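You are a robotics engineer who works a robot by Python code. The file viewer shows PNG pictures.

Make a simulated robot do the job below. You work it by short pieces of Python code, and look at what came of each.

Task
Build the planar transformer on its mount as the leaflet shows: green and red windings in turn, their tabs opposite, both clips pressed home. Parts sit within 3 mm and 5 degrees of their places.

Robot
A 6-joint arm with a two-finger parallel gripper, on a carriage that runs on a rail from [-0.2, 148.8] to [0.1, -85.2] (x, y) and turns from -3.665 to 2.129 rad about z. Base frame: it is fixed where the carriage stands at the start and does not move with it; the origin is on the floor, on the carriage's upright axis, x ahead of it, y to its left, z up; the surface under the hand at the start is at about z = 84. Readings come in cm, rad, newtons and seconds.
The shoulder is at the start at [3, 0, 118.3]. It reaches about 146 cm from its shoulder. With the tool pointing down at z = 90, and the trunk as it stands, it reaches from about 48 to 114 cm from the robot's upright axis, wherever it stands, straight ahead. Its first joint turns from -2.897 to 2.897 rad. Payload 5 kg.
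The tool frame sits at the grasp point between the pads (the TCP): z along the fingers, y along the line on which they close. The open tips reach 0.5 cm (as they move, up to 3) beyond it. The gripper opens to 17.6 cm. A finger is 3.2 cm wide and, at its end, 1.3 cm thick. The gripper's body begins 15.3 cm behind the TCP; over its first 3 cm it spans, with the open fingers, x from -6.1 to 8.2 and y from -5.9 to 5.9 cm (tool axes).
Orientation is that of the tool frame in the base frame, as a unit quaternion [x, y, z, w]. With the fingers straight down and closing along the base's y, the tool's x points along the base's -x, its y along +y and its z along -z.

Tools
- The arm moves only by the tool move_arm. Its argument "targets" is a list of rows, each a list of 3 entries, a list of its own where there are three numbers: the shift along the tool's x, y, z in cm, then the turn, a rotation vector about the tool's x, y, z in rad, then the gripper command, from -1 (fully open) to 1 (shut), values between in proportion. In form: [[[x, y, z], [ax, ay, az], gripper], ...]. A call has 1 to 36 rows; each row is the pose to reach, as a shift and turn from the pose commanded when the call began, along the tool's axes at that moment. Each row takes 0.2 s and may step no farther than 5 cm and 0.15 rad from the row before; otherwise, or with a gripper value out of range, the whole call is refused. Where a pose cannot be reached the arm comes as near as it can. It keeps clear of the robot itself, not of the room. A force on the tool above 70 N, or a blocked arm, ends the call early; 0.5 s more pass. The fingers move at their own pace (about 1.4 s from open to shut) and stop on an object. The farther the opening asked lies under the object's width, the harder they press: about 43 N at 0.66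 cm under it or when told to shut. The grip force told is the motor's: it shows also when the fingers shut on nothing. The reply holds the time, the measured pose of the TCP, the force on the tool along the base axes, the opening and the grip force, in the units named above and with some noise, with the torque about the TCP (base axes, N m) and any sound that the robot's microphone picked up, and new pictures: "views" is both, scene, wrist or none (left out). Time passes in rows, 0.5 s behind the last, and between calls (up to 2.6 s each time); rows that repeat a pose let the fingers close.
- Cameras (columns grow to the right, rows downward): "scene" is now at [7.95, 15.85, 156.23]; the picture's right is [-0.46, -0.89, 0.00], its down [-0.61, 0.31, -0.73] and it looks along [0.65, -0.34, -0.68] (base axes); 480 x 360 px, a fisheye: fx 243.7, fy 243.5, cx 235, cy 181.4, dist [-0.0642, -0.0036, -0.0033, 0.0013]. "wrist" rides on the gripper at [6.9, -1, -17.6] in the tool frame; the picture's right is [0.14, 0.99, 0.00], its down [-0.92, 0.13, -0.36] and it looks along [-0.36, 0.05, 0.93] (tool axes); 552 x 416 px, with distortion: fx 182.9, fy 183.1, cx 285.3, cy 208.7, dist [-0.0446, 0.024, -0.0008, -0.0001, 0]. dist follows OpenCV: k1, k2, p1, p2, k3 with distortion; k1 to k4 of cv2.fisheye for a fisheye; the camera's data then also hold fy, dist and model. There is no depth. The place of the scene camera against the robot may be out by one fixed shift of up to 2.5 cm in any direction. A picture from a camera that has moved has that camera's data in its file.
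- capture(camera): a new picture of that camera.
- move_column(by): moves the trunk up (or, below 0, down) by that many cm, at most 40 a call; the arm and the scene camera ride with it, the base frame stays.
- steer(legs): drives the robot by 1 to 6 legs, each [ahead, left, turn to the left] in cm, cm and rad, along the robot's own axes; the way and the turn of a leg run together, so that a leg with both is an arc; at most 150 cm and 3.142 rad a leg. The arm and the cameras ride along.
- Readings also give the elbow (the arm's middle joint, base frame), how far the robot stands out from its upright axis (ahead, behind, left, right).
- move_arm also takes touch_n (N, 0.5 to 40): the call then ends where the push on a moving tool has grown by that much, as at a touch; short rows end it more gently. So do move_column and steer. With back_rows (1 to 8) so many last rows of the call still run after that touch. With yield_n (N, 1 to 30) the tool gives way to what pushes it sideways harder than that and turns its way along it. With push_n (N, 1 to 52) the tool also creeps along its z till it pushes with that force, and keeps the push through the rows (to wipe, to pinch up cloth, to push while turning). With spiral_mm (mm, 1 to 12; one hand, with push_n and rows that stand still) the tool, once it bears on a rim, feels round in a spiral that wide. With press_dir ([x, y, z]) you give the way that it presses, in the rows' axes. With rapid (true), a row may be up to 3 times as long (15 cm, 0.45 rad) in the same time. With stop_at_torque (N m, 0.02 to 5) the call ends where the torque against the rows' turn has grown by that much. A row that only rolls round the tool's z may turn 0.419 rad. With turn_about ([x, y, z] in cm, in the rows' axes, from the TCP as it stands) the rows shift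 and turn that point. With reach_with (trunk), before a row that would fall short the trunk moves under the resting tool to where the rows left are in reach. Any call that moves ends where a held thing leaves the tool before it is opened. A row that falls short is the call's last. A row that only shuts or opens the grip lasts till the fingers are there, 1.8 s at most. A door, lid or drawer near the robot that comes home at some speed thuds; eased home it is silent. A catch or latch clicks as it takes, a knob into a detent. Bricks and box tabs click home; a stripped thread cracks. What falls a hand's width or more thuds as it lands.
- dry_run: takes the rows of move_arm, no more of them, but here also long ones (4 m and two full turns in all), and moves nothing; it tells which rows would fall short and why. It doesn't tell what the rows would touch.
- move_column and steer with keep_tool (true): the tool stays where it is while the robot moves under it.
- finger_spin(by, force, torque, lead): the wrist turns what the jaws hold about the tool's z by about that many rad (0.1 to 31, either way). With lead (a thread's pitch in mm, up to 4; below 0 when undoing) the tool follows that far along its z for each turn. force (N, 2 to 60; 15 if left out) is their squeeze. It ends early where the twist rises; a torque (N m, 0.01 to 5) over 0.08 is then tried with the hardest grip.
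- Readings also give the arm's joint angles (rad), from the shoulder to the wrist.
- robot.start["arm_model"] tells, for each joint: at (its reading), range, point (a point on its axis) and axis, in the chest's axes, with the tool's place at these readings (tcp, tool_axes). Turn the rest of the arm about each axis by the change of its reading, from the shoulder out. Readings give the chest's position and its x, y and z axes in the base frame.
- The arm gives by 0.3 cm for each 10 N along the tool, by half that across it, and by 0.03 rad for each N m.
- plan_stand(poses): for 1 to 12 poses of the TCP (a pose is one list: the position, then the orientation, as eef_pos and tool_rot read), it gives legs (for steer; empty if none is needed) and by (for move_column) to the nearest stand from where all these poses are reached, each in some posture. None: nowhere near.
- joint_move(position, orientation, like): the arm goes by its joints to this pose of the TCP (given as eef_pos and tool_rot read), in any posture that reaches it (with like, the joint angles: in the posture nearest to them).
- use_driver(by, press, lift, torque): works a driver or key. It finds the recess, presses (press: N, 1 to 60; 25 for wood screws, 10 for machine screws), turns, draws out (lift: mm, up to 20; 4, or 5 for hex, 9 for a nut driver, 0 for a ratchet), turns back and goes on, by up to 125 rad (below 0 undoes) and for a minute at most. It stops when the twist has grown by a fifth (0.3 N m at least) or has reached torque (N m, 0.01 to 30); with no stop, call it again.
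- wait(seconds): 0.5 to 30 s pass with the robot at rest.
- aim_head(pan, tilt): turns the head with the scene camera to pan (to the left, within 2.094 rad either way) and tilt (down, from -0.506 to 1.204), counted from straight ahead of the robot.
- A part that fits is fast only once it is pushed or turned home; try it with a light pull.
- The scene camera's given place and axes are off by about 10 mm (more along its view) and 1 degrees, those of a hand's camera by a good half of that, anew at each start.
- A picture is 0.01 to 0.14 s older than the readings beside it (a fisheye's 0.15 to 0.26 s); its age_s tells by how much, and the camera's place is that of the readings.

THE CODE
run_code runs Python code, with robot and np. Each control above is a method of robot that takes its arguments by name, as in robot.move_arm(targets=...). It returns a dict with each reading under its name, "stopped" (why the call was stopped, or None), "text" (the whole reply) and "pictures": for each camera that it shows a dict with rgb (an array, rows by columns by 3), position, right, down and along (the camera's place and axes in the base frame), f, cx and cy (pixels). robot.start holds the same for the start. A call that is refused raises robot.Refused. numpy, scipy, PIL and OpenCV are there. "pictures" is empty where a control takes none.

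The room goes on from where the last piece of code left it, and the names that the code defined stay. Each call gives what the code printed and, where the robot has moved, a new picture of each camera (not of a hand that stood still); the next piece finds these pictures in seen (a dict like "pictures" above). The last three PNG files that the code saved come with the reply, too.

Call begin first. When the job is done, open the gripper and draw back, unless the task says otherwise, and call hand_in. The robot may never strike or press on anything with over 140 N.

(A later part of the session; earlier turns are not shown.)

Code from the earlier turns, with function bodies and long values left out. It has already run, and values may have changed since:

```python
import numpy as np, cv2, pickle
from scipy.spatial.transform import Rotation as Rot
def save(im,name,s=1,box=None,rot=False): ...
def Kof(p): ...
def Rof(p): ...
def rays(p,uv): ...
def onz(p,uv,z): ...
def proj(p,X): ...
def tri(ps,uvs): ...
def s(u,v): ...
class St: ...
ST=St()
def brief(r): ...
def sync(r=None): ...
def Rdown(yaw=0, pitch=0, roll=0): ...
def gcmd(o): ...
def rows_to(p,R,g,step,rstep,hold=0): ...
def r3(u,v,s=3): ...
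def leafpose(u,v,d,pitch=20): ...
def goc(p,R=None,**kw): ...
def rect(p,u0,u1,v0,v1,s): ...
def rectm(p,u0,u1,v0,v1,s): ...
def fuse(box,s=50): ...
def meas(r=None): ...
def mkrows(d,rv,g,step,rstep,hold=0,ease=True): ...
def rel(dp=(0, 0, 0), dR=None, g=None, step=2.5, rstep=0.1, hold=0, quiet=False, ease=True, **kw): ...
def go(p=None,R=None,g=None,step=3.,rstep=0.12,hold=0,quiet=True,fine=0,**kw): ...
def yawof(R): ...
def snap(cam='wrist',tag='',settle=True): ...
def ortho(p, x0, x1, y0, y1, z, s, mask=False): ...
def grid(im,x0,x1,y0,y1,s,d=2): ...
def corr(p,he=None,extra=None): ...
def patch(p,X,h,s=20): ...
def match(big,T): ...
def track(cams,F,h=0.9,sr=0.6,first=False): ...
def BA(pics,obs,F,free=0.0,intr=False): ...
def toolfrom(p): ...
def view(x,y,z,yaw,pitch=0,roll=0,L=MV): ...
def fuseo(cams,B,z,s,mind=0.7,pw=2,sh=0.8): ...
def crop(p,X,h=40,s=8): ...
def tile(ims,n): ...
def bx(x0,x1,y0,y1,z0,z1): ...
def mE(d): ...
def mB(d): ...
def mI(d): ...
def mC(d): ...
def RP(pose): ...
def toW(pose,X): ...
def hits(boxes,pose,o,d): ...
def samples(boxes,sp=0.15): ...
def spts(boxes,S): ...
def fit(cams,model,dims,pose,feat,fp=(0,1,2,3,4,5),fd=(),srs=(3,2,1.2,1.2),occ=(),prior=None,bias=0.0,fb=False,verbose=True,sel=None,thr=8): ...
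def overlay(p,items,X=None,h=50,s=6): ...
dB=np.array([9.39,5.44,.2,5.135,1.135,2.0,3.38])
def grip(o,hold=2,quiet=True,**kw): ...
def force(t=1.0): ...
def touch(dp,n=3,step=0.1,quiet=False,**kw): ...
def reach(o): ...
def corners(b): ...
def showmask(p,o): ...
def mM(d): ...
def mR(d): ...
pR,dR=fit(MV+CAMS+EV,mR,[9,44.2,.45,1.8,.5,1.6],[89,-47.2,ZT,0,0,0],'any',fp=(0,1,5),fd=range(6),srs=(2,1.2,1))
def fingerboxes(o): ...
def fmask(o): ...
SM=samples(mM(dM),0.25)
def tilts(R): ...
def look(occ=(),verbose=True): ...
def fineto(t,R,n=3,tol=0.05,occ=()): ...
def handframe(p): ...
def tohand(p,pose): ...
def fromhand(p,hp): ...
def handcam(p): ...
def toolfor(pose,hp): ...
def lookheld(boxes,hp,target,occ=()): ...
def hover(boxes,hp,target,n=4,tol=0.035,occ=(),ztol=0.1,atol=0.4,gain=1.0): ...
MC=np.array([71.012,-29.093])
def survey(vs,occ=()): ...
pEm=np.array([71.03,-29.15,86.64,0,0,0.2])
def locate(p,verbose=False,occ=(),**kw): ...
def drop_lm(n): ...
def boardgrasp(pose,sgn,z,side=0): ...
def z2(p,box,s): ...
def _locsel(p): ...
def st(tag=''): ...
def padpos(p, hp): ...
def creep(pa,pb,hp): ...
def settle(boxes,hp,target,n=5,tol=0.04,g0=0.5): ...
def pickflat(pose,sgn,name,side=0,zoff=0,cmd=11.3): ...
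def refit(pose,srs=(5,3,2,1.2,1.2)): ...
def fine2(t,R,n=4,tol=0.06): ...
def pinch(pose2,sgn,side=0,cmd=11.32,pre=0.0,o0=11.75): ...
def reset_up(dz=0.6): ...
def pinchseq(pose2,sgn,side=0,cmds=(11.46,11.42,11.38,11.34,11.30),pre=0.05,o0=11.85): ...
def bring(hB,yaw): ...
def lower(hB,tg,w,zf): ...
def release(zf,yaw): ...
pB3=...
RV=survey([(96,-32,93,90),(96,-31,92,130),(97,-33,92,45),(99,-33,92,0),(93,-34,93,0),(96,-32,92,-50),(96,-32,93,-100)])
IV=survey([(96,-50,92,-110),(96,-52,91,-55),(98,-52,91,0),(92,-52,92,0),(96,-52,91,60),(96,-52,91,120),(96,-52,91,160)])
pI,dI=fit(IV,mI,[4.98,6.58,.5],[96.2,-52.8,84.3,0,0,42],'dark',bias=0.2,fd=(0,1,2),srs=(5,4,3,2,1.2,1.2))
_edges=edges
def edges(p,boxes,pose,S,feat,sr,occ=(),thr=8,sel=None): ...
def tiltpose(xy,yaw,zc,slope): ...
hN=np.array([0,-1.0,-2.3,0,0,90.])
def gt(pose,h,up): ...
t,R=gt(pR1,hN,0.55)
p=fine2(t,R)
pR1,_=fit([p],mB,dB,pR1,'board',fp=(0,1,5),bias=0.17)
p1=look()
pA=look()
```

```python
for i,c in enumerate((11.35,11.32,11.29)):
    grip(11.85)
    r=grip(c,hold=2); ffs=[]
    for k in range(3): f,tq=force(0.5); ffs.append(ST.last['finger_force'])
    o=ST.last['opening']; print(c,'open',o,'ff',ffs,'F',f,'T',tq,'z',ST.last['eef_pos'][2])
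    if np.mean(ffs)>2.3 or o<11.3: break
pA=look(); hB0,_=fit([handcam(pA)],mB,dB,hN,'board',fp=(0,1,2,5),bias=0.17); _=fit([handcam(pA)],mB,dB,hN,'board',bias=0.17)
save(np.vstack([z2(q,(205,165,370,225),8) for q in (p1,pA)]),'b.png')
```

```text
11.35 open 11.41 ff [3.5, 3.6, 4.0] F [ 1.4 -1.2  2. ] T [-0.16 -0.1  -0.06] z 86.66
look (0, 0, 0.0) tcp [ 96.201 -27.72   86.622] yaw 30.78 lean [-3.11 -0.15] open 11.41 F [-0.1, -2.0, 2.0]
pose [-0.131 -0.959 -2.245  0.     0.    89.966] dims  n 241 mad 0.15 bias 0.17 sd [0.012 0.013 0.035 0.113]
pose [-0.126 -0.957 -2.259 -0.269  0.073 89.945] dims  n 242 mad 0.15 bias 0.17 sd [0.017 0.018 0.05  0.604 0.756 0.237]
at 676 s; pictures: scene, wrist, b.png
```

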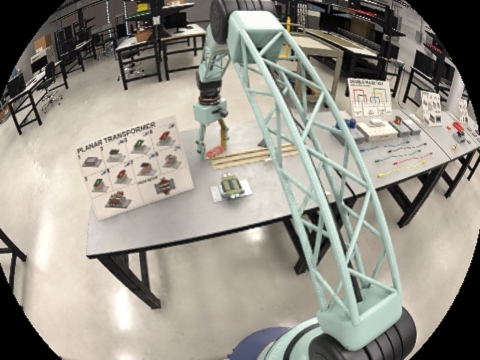

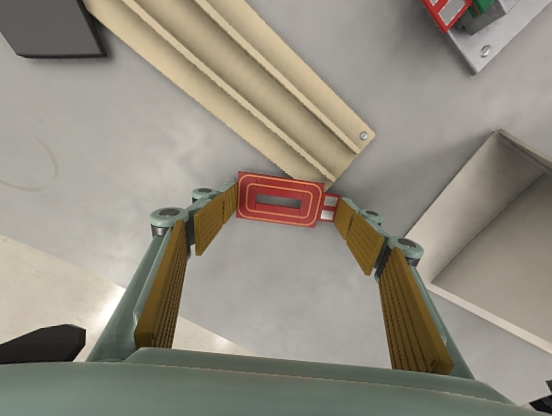

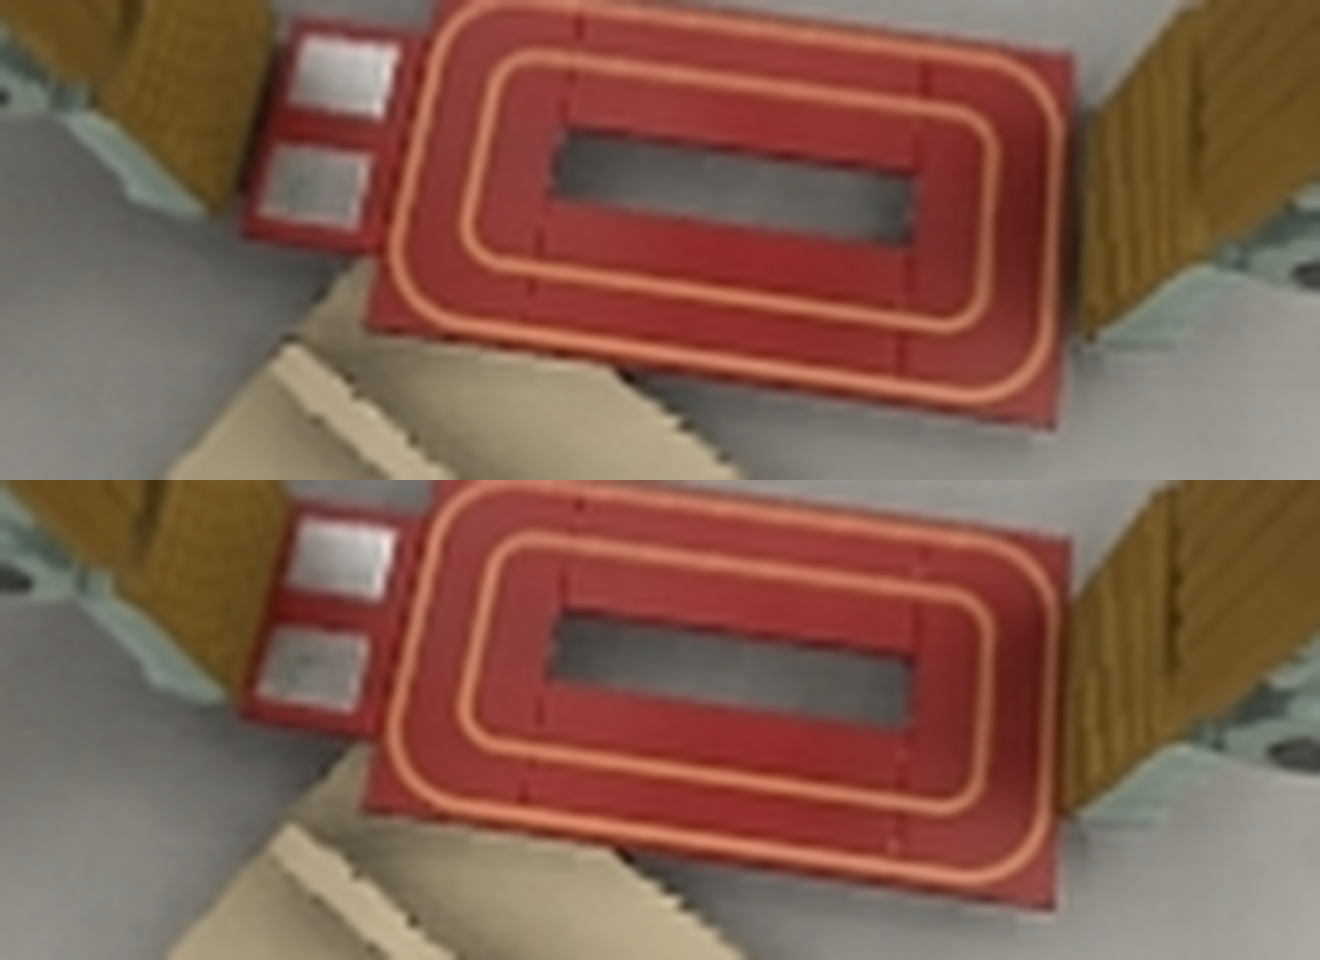

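```python
r=rel([0,0,1.5],step=0.13); p=look(); creep(pA,p,hB0)
assert not r['stopped'] and ST.last['finger_force']>2
go([96,-29,90.3],Rdown(31),step=0.8,rstep=0.02); p=look(); creep(pA,p,hB0)
go([86,-38,90.3],step=1.5); go([70,-46,90.3],step=1.5); go([70,-46,88.6],step=0.8)
H1=look(); go(None,Rdown(-30),rstep=0.08); H2=look(); go(None,Rdown(-90),rstep=0.08); H3=look(); creep(pA,H3,hB0)
hh,_=fit([handcam(q) for q in (pA,H1,H2,H3)],mB,dB,hB0,'board',fp=(0,1,2,5),bias=0.17)
_=fit([handcam(q) for q in (pA,H1,H2,H3)],mB,dB,hB0,'board',bias=0.17)
hB=np.r_[hB0[0]+0.012,hB0[1]-0.003,hB0[2]-0.03,0,0,hB0[5]]; print(hB)
tg,p,w,e=bring(hB,0.2)
```

```text
t 678.6 pos [96.31, -27.63, 87.99] rot [-0.266, 0.963, 0.008, -0.028] F [-0.5, 0.3, 0.0] T [0.04, -0.03, 0.0] open 11.41 ff 3.2 stop None
   > joints allow a turn about the tool's z of: [3.491, -2.443]
look (1, 0, 1.96) tcp [ 96.03  -27.832  88.095] yaw 30.82 lean [-3.28  0.03] open 11.41 F [0.3, 0.0, -1.4]
creep (dx,dy cm, corr): [array([ 0.001, -0.001,  0.996]), array([ 0.001, -0.   ,  0.997]), array([0.001, 0.002, 0.994])]
look (2, 0, 3.48) tcp [ 95.781 -29.135  90.313] yaw 30.77 lean [0.06 0.24] open 11.41 F [0.1, -0.5, -0.5]
creep (dx,dy cm, corr): [array([0.001, 0.   , 0.995]), array([0.001, 0.   , 0.997]), array([-0.003,  0.002,  0.989])]
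look (7, 0, 0.94) tcp [ 69.853 -46.057  88.551] yaw 30.91 lean [0.28 0.08] open 11.41 F [0.5, -1.4, -1.2]
look (6, 118, 0.99) tcp [ 69.832 -46.178  88.561] yaw -29.80 lean [-0.07  0.28] open 11.41 F [0.2, 0.0, -0.4]
look (4, 0, 0.71) tcp [ 69.906 -46.028  88.483] yaw -89.77 lean [0.   0.07] open 11.41 F [0.1, -1.0, -0.7]
creep (dx,dy cm, corr): [array([-0.001, -0.   ,  0.987]), array([0.001, 0.   , 0.962]), array([0.02 , 0.001, 0.841])]
pose [-0.13  -0.961 -2.234  0.     0.    89.993] dims  n 767 mad 0.16 bias 0.17 sd [0.007 0.007 0.019 0.056]
pose [-0.123 -0.961 -2.256 -0.351  0.113 89.961] dims  n 766 mad 0.15 bias 0.17 sd [0.009 0.01  0.028 0.337 0.383 0.122]
[-0.119 -0.962 -2.275  0.     0.    89.966]
held (3, 120, 0.42) z 89.234 err [ 0.116 -0.01  -0.066  0.121  0.09   0.033] F [-0.1, -1.0, -0.5] T [0.01, 0.0, -0.02] open 11.41
creep (dx,dy cm, corr): [array([-0.002, -0.001,  0.977]), array([0.   , 0.   , 0.972]), array([ 0.024, -0.001,  0.836])]
held (4, 121, 0.52) z 89.226 err [ 0.123 -0.016  0.806  0.132  0.091  0.023] F [-0.3, -0.6, 0.3] T [0.01, 0.02, 0.0] open 11.41
held (3, 126, 0.47) z 88.470 err [ 0.043 -0.024  0.05   0.087  0.061  0.051] F [0.0, 0.9, -1.1] T [0.05, 0.03, -0.02] open 11.41
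held (3, 123, 0.44) z 88.473 err [ 0.038 -0.023  0.053  0.089  0.07   0.038] F [0.6, -1.0, -0.6] T [-0.02, 0.0, 0.0] open 11.41
creep (dx,dy cm, corr): [array([-0.002, -0.001,  0.978]), array([-0.   , -0.001,  0.974]), array([ 0.023, -0.   ,  0.834])]
at 704 s; pictures: scene, wrist, a.png, b.png
```

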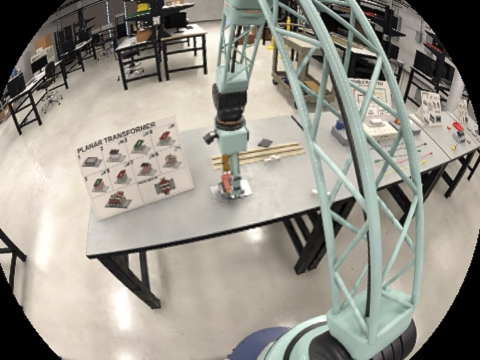

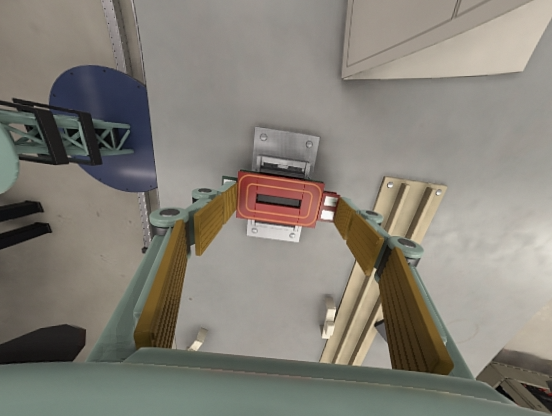

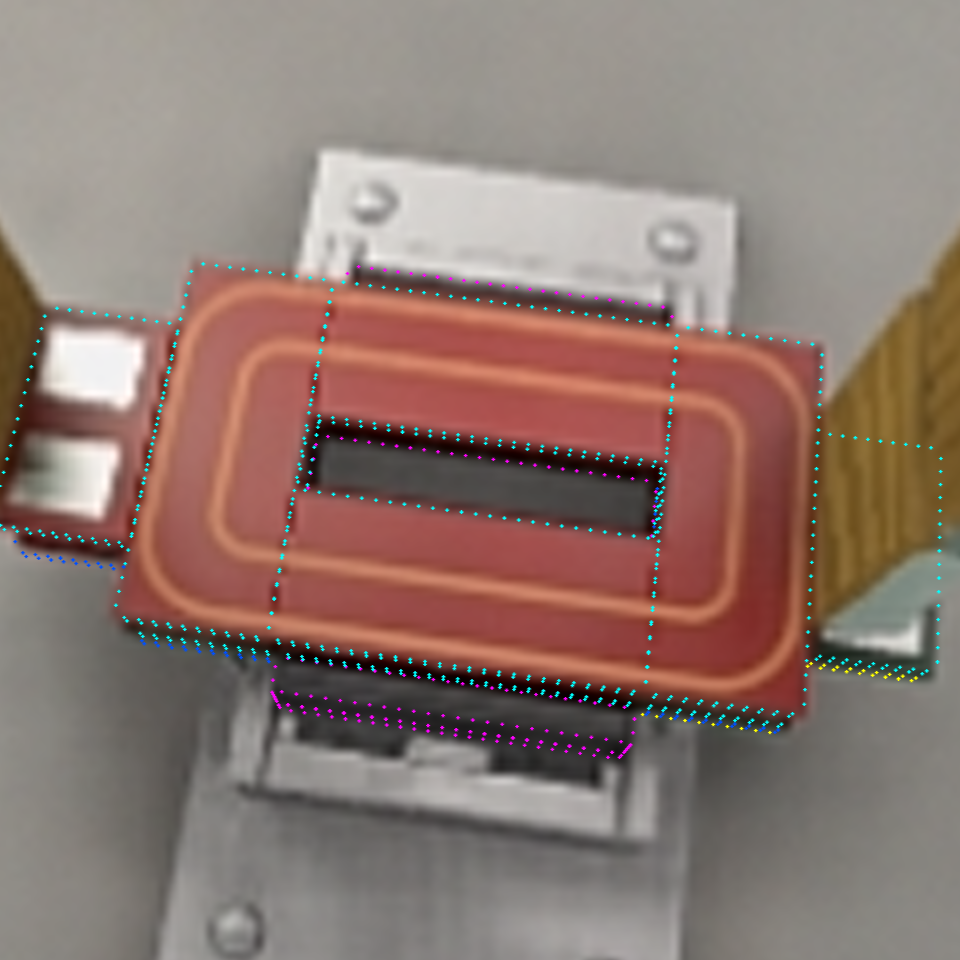

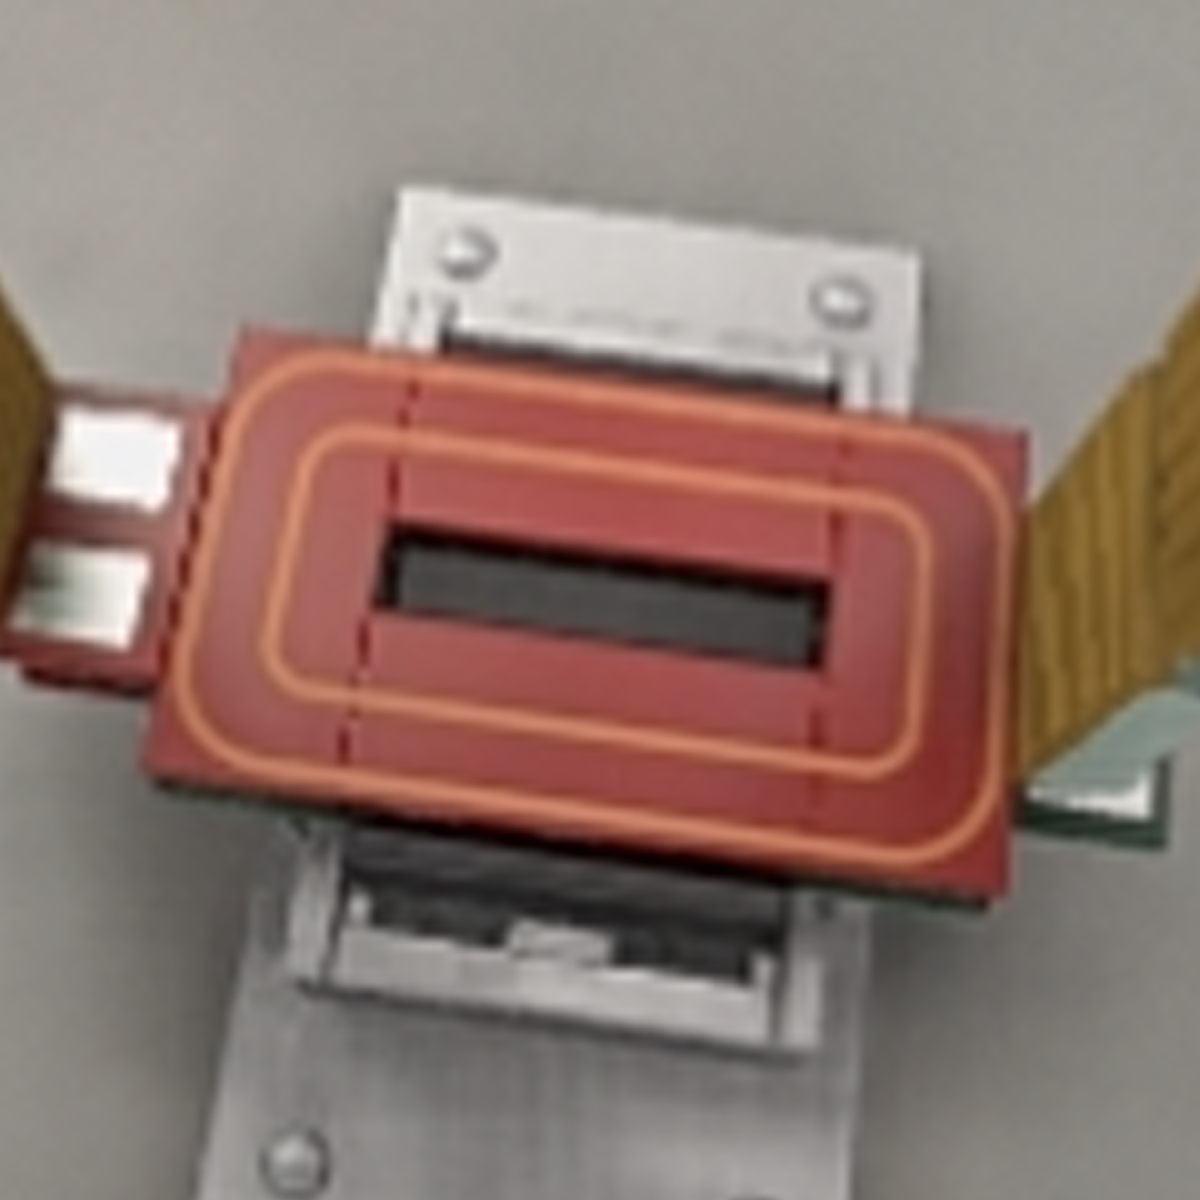

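```python
r=touch([-0.01,0.02,87.92-w[2]],2,0.05,quiet=True); p,w,e=lookheld(mB(dB),hB,tg); creep(pA,p,hB0)
save(crop(p,w[:3],70,8),'b.png')
```

```text
t 706.7 pos [72.11, -29.07, 90.41] rot [0.706, 0.709, 0.001, -0.001] F [-0.1, -0.7, -0.9] T [0.0, -0.02, 0.01] open 11.41 ff 3.6 stop stopped in row 9: the force on the tool changed by as much as was asked; the commanded pose now lies on the row's line, as far along as the tool got
   > joints allow a turn about the tool's z of: [1.396, -4.538]
   > stopped in row 9: the force on the tool changed by as much as was asked; the commanded pose now lies on the row's line, as far along as the tool got
held (3, 127, 0.49) z 88.133 err [ 0.07   0.068 -0.287 -0.019  0.037  0.072] F [-0.8, -0.1, -0.3] T [-0.01, 0.0, 0.0] open 11.41
creep (dx,dy cm, corr): [array([-0.004, -0.008,  0.971]), array([ 0.001, -0.005,  0.974]), array([ 0.022, -0.003,  0.838])]
at 707 s; pictures: scene, wrist, b.png
```

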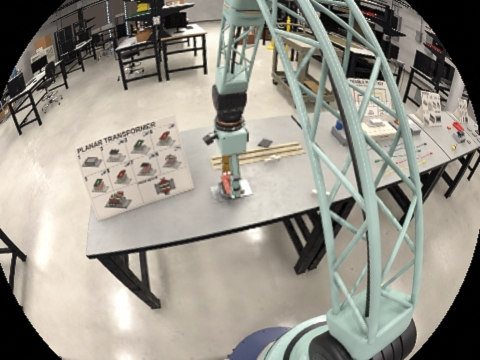

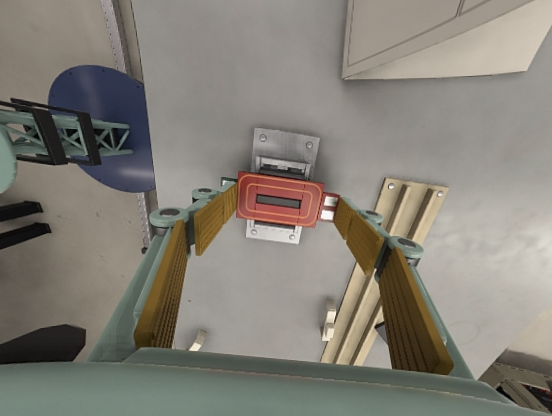

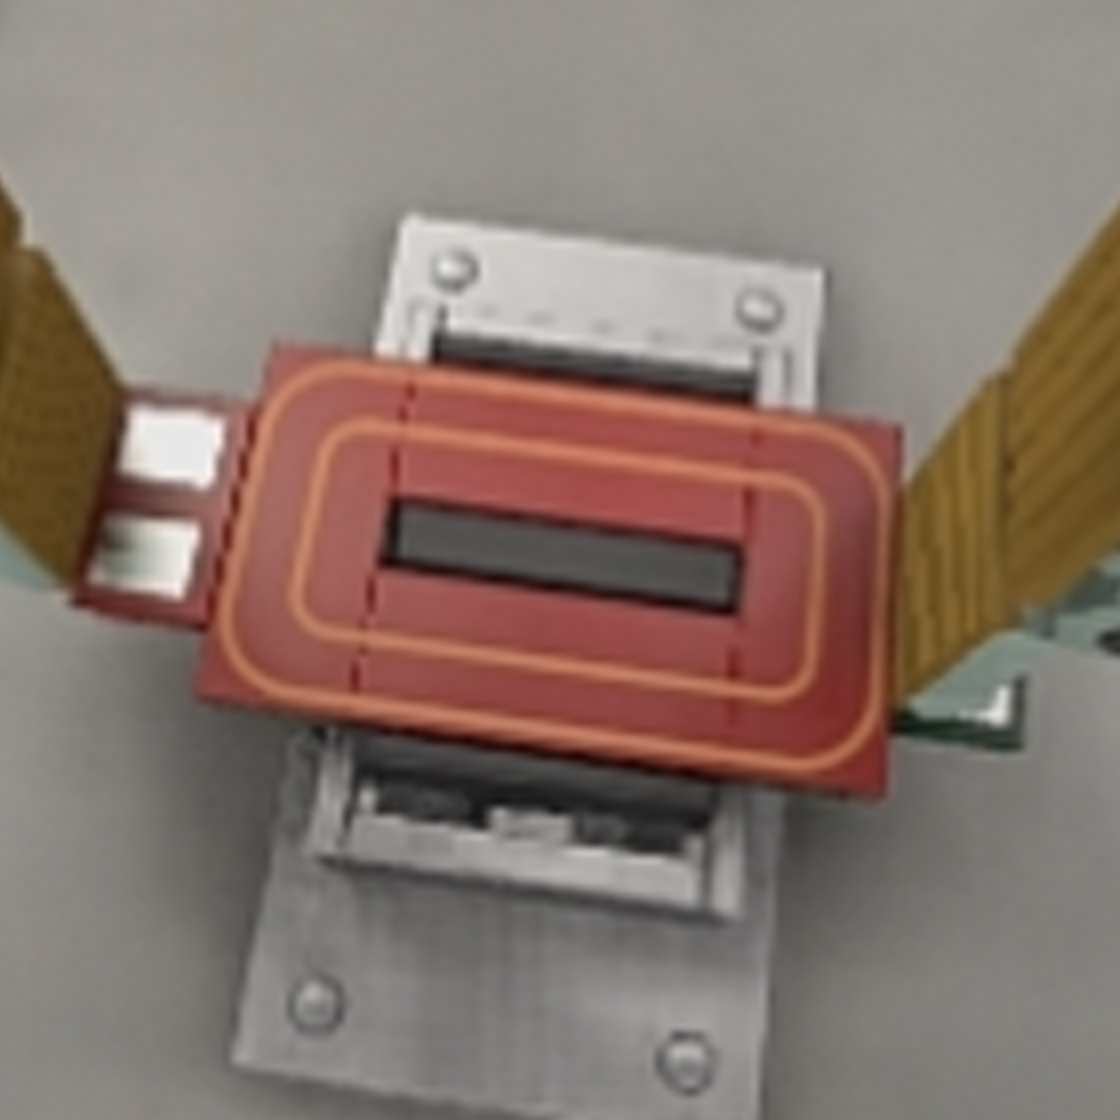

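```python
for k in range(6):
    rel([-e[0]*0.7,-e[1]*0.7,0.07 if w[2]<88.2 else 0],quiet=True,hold=1); p,w,e=lookheld(mB(dB),hB,tg)
    if abs(e[0])>0.055 or abs(e[1])>0.05: continue
    r=touch([0,0,87.92-w[2]],2,0.05,quiet=True); p,w,e=lookheld(mB(dB),hB,tg); creep(pA,p,hB0)
    if w[2]<88.05: break
save(crop(p,w[:3],70,8),'b.png')
```

```text
held (3, 128, 0.48) z 88.179 err [ 0.001  0.03  -0.241  0.12   0.06   0.015] F [0.6, 0.3, -0.3] T [0.01, 0.07, 0.01] open 11.41
held (3, 127, 0.5) z 87.962 err [-0.036 -0.066 -0.458  0.128  0.011  0.045] F [0.6, -0.2, -1.1] T [0.03, -0.04, 0.02] open 11.41
creep (dx,dy cm, corr): [array([-0.004, -0.009,  0.974]), array([ 0.   , -0.004,  0.972]), array([ 0.018, -0.003,  0.819])]
at 710 s; pictures: scene, wrist, b.png
```

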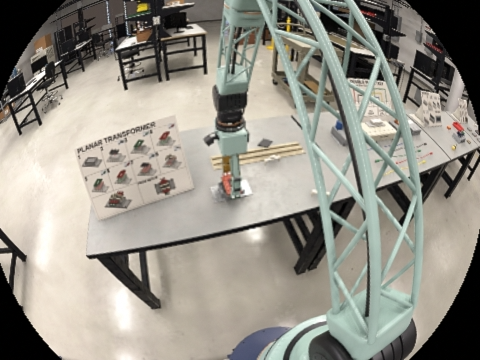

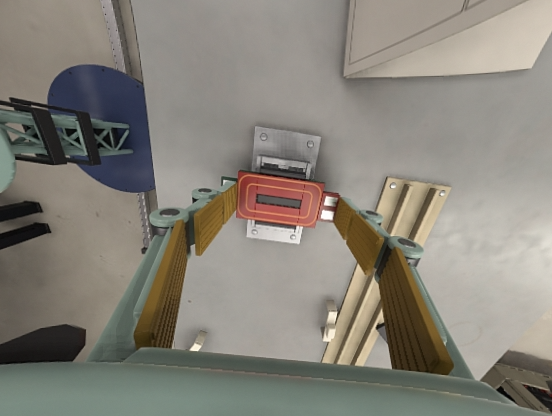

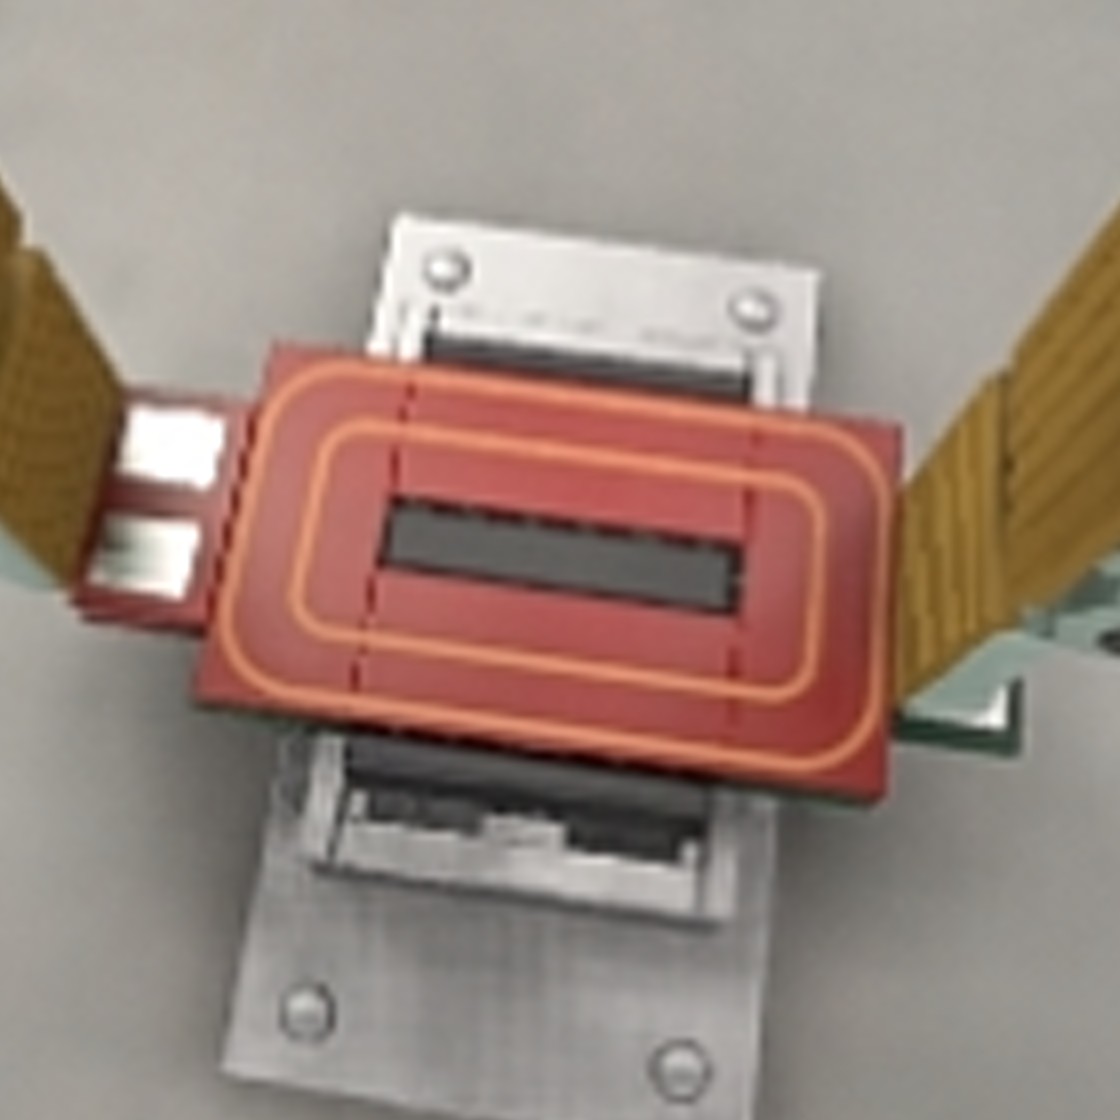

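```python
r=touch([0.01,0.03,-0.1],2,0.05,quiet=True); p,w,e=lookheld(mB(dB),hB,tg)
pB4=release(87.78,0.2); pB4[2]=87.78
grip(17.6)
SV=survey([(71,-33,93,-90),(71,-33,93,-45),(73,-31,93,0),(67,-32,93,0),(71,-31,93,60),(71,-31,93,110),(71,-33,93,150)])
go([71,-33,95],Rdown(0)); go([71,-35,94],Rdown(-90)); SV+=survey([(71,-33,93,-90,30)]); go([71,-35,95],Rdown(-90)); go([71,-35,95],Rdown(0))
save(tile([crop(p,[71,-29.1,87.5],63,4) for p in [SV[0],SV[1],SV[3],SV[4],SV[6],SV[7]]],3),'b.png')
B=(63.5,78.5,-34,-24); save(grid(fuseo(SV[:7],B,88.1,70,0.8),*B,70,1),'c.png')
```

```text
t 711.3 pos [72.08, -29.25, 90.1] rot [0.706, 0.709, 0.001, -0.001] F [0.5, 0.0, 0.4] T [0.01, 0.02, 0.05] open 11.41 ff 3.8 stop stopped in row 3: the force on the tool changed by as much as was asked; the commanded pose now lies on the row's line, as far along as the tool got
   > joints allow a turn about the tool's z of: [1.396, -4.538]
   > stopped in row 3: the force on the tool changed by as much as was asked; the commanded pose now lies on the row's line, as far along as the tool got
held (3, 127, 0.48) z 87.873 err [-0.009  0.03  -0.547  0.069  0.164  0.067] F [0.3, -0.2, 0.0] T [-0.01, 0.09, 0.04] open 11.41
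look (5, 128, 0.42) tcp [ 71.966 -29.246  92.719] yaw -89.99 lean [-0.26 -0.17] open 12.6 F [-0.2, 0.2, 0.8]
pose [ 71.08  -29.213  87.678   0.      0.      0.192] dims  n 150 mad 0.23 bias 0.17 sd [0.01  0.023 0.038 0.201]
[(7, 130, 0.54), (7, 124, 0.52), (8, 129, 0.46), (7, 132, 0.75), (5, 128, 0.47), (5, 130, 0.45), (4, 124, 0.45)]
[(3, 122, 0.59)]
at 750 s; pictures: scene, wrist, a.png, b.png, c.png
```

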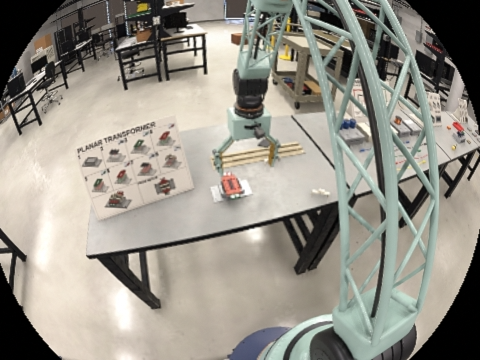

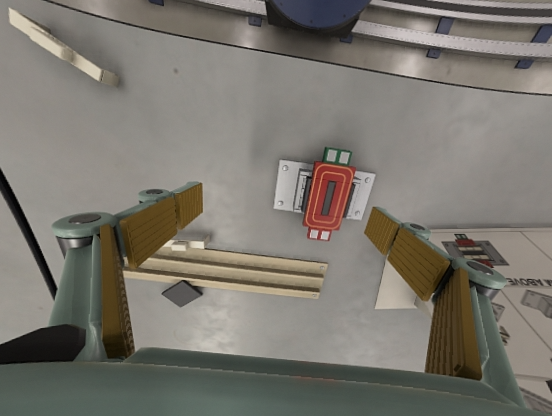

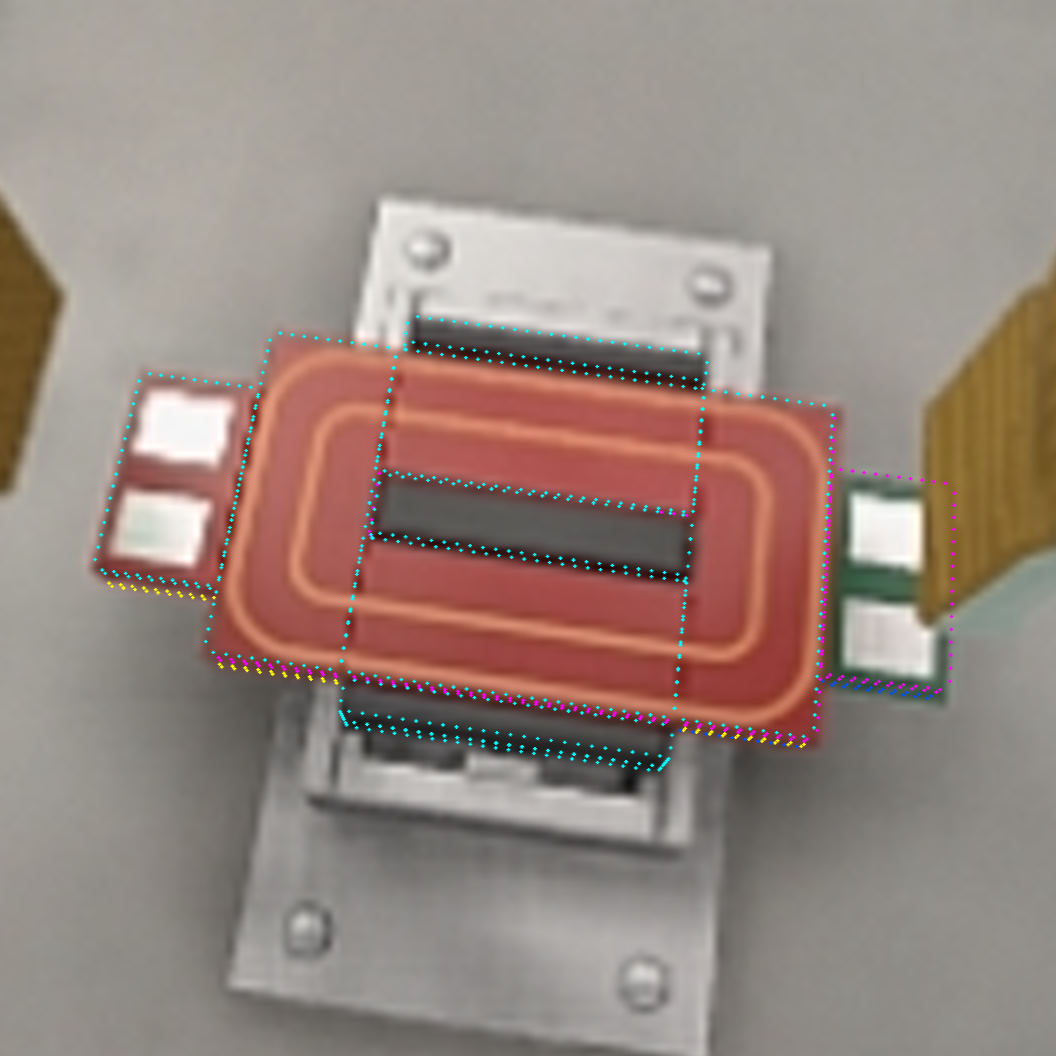

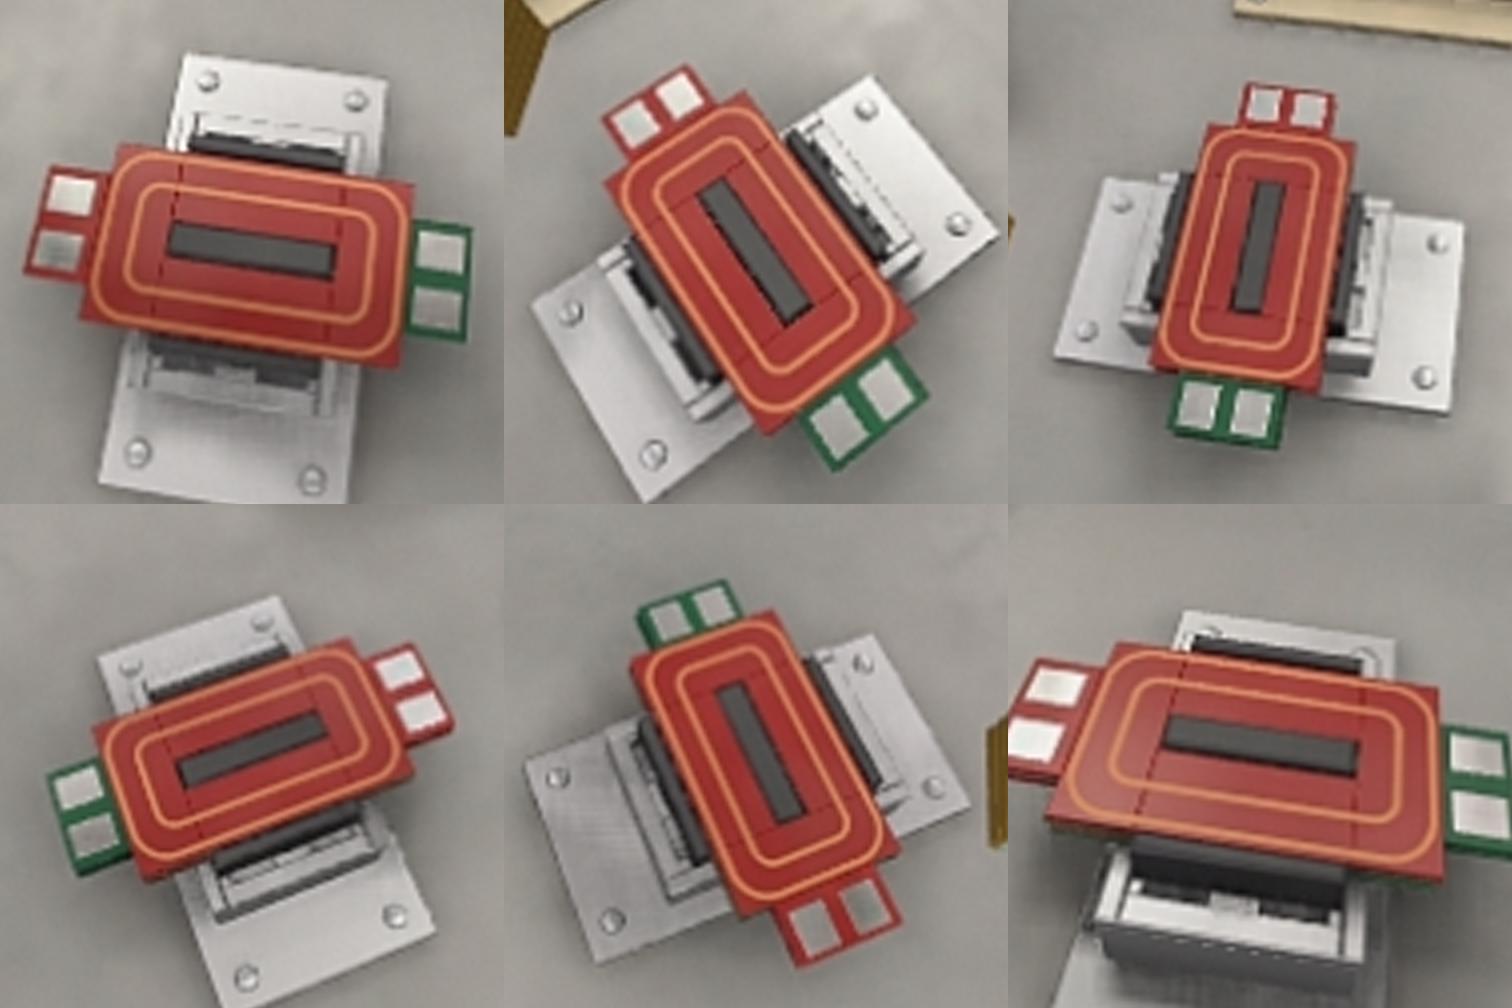

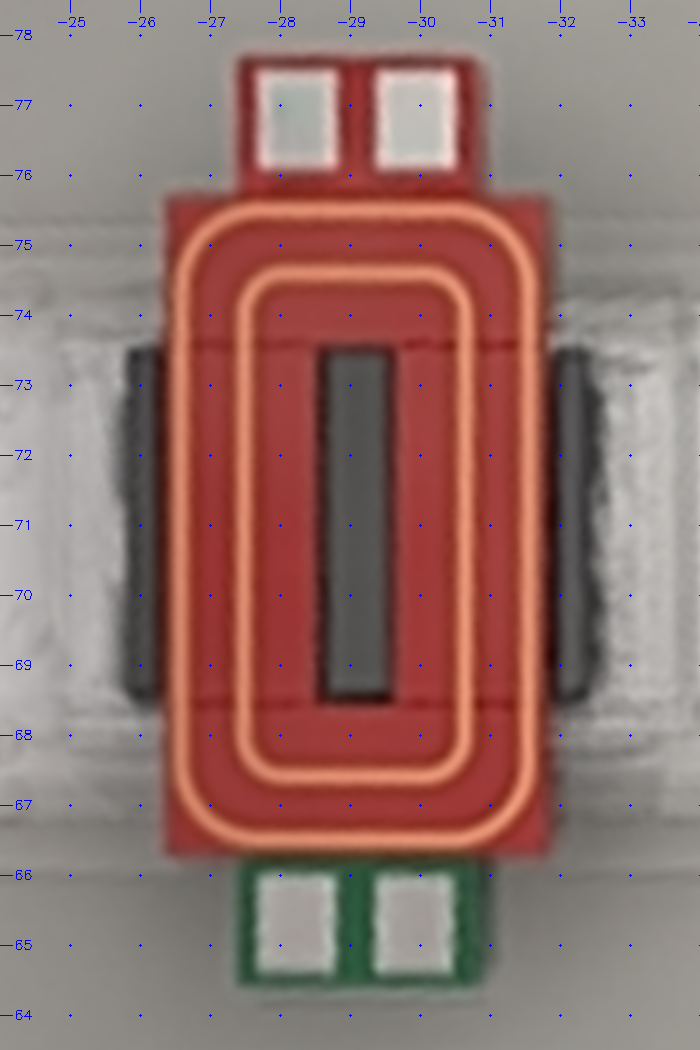

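```python
pEm[:2]=[71.02,-29.125]
dI=np.array([4.99,6.59,0.48]); pI=tiltpose([95.877,-52.643],43.63,84.37,3.5); print(pI)
hIN=np.array([0,0,-reach(5.0)-0.05,0,0,-90.])
go([80,-42,95],Rdown(60)); grip(6.2); go([95.9,-52.6,93],Rdown(133.6)); t,R=gt(pI,hIN,2.0); go(t,R,step=1); p=look()
pI,_=fit([p],mI,dI,pI,'dark',fp=(0,1,5),bias=0.2); _=fit([p],mI,dI,pI,'dark',fp=(0,1,2,5),bias=0.2)
grip(5.6); t,R=gt(pI,hIN,0.8); p=fine2(t,R,tol=0.08)
pI,_=fit([p],mI,dI,pI,'dark',fp=(0,1,5),bias=0.2); print(tohand(p,pI))
t0,R0=toolfrom(p)
for b in [b*[1,s,1] for b in fingerboxes(5.6)[:1] for s in(1,-1)]: print((t0+R0.apply(corners(b)))[1::2].round(2).tolist())
save(overlay(p,[(mI(dI),pI)],h=65,s=8),'a.png')
```

```text
[ 95.877 -52.643  84.37    2.417   2.533  43.683]
look (4, 0, 2.56) tcp [ 95.933 -52.56   89.428] yaw 133.88 lean [-2.89 -0.3 ] open 6.21 F [-0.4, 0.9, 0.3]
pose [ 95.759 -52.594  84.37    2.417   2.533  43.592] dims  n 147 mad 0.12 bias 0.20 sd [0.009 0.009 0.199]
pose [ 95.765 -52.597  84.391   2.417   2.533  43.587] dims  n 147 mad 0.12 bias 0.20 sd [0.016 0.012 0.048 0.202]
fine 2 off [ 0.03  -0.022  0.012] rot [-0.05 -0.13 -0.18]
pose [ 95.78  -52.615  84.37    2.417   2.533  43.492] dims  n 146 mad 0.13 bias 0.20 sd [0.01  0.009 0.206]
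[  0.013   0.01   -3.82    0.121   0.063 -89.913]
[[92.7, -53.25, 85.35], [91.63, -54.26, 85.42], [95.03, -55.72, 85.22], [93.96, -56.74, 85.28]]
[[96.65, -49.51, 85.12], [97.73, -48.5, 85.06], [98.98, -51.99, 84.98], [100.06, -50.97, 84.92]]
at 764 s; pictures: scene, wrist, a.png
```

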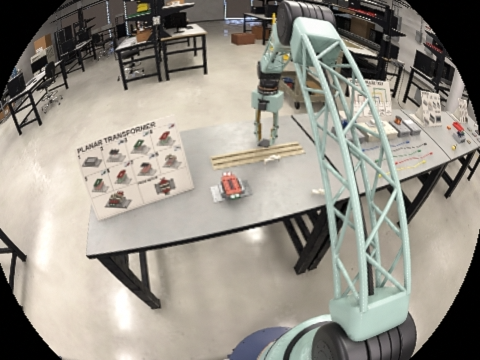

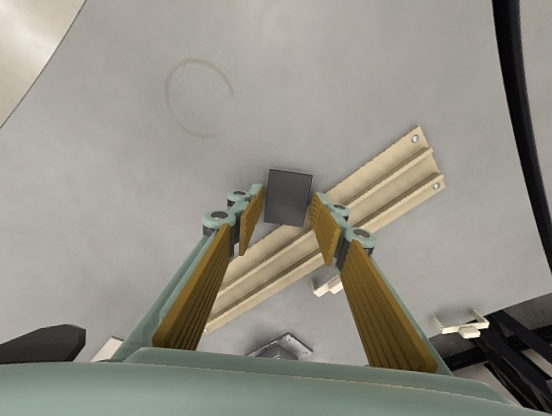

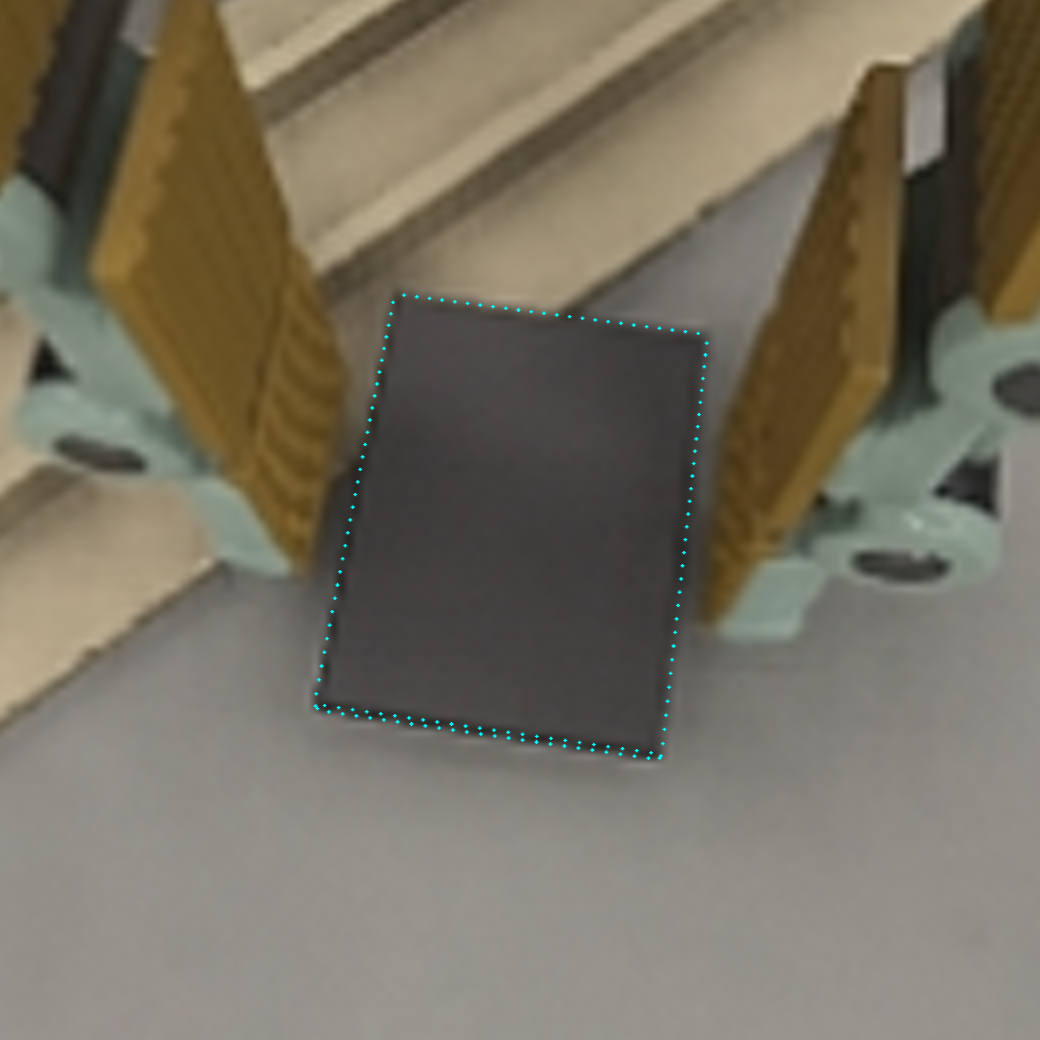

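```python
drop_lm('I')
r=touch(RP(pI).apply([0,0,-1.3]),2.5,0.06,quiet=True); st('down'); rel([0,0,0.06],quiet=True,hold=1); p1=look()
h1,_=fit([handcam(p1)],mI,dI,hIN,'dark',fp=(0,1,2,5),bias=0.2)
r=grip(4.82,hold=3); st('shut'); st('shut')
pA=look(); hI0,_=fit([handcam(pA)],mI,dI,h1,'dark',fp=(0,1,2,5),bias=0.2)
save(np.hstack([z2(q,(240,160,335,240),8) for q in (p1,pA)]),'b.png')
```

```text
t 768.1 pos [96.05, -52.66, 87.25] rot [0.918, -0.396, -0.026, 0.013] F [-0.3, 0.2, 0.5] T [0.0, 0.0, 0.01] open 5.59 ff 0.1 stop stopped in row 19: the force on the tool changed by as much as was asked; the commanded pose now lies on the row's line, as far along as the tool got
   > joints allow a turn about the tool's z of: [5.411, -0.349]
   > stopped in row 19: the force on the tool changed by as much as was asked; the commanded pose now lies on the row's line, as far along as the tool got
down pos [96.05, -52.66, 87.26] F [-0.8  0.3  0.6] T [ 0.    0.02 -0.02] open 5.59 ff 0.0
look (2, 0, 0.46) tcp [ 95.985 -52.626  87.456] yaw 133.39 lean [-3.41 -0.05] open 5.66 F [0.1, 0.4, 1.0]
pose [ -0.042  -0.055  -3.024   0.      0.    -89.808] dims  n 127 mad 0.13 bias 0.20 sd [0.017 0.011 0.046 0.212]
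shut pos [96.1, -52.69, 87.45] F [ 0.4 -0.2  0.6] T [ 0.01 -0.02  0.01] open 4.99 ff 6.0
shut pos [96.1, -52.69, 87.45] F [ 0.5 -0.2  0.9] T [ 0.   -0.02  0.  ] open 4.99 ff 6.0
look (2, 0, 0.45) tcp [ 95.994 -52.623  87.45 ] yaw 133.39 lean [-3.38 -0.07] open 4.99 F [0.1, -0.3, 0.6]
pose [ -0.04    0.029  -3.037   0.      0.    -89.811] dims  n 97 mad 0.12 bias 0.20 sd [0.017 0.011 0.045 0.208]
at 774 s; pictures: scene, wrist, b.png
```

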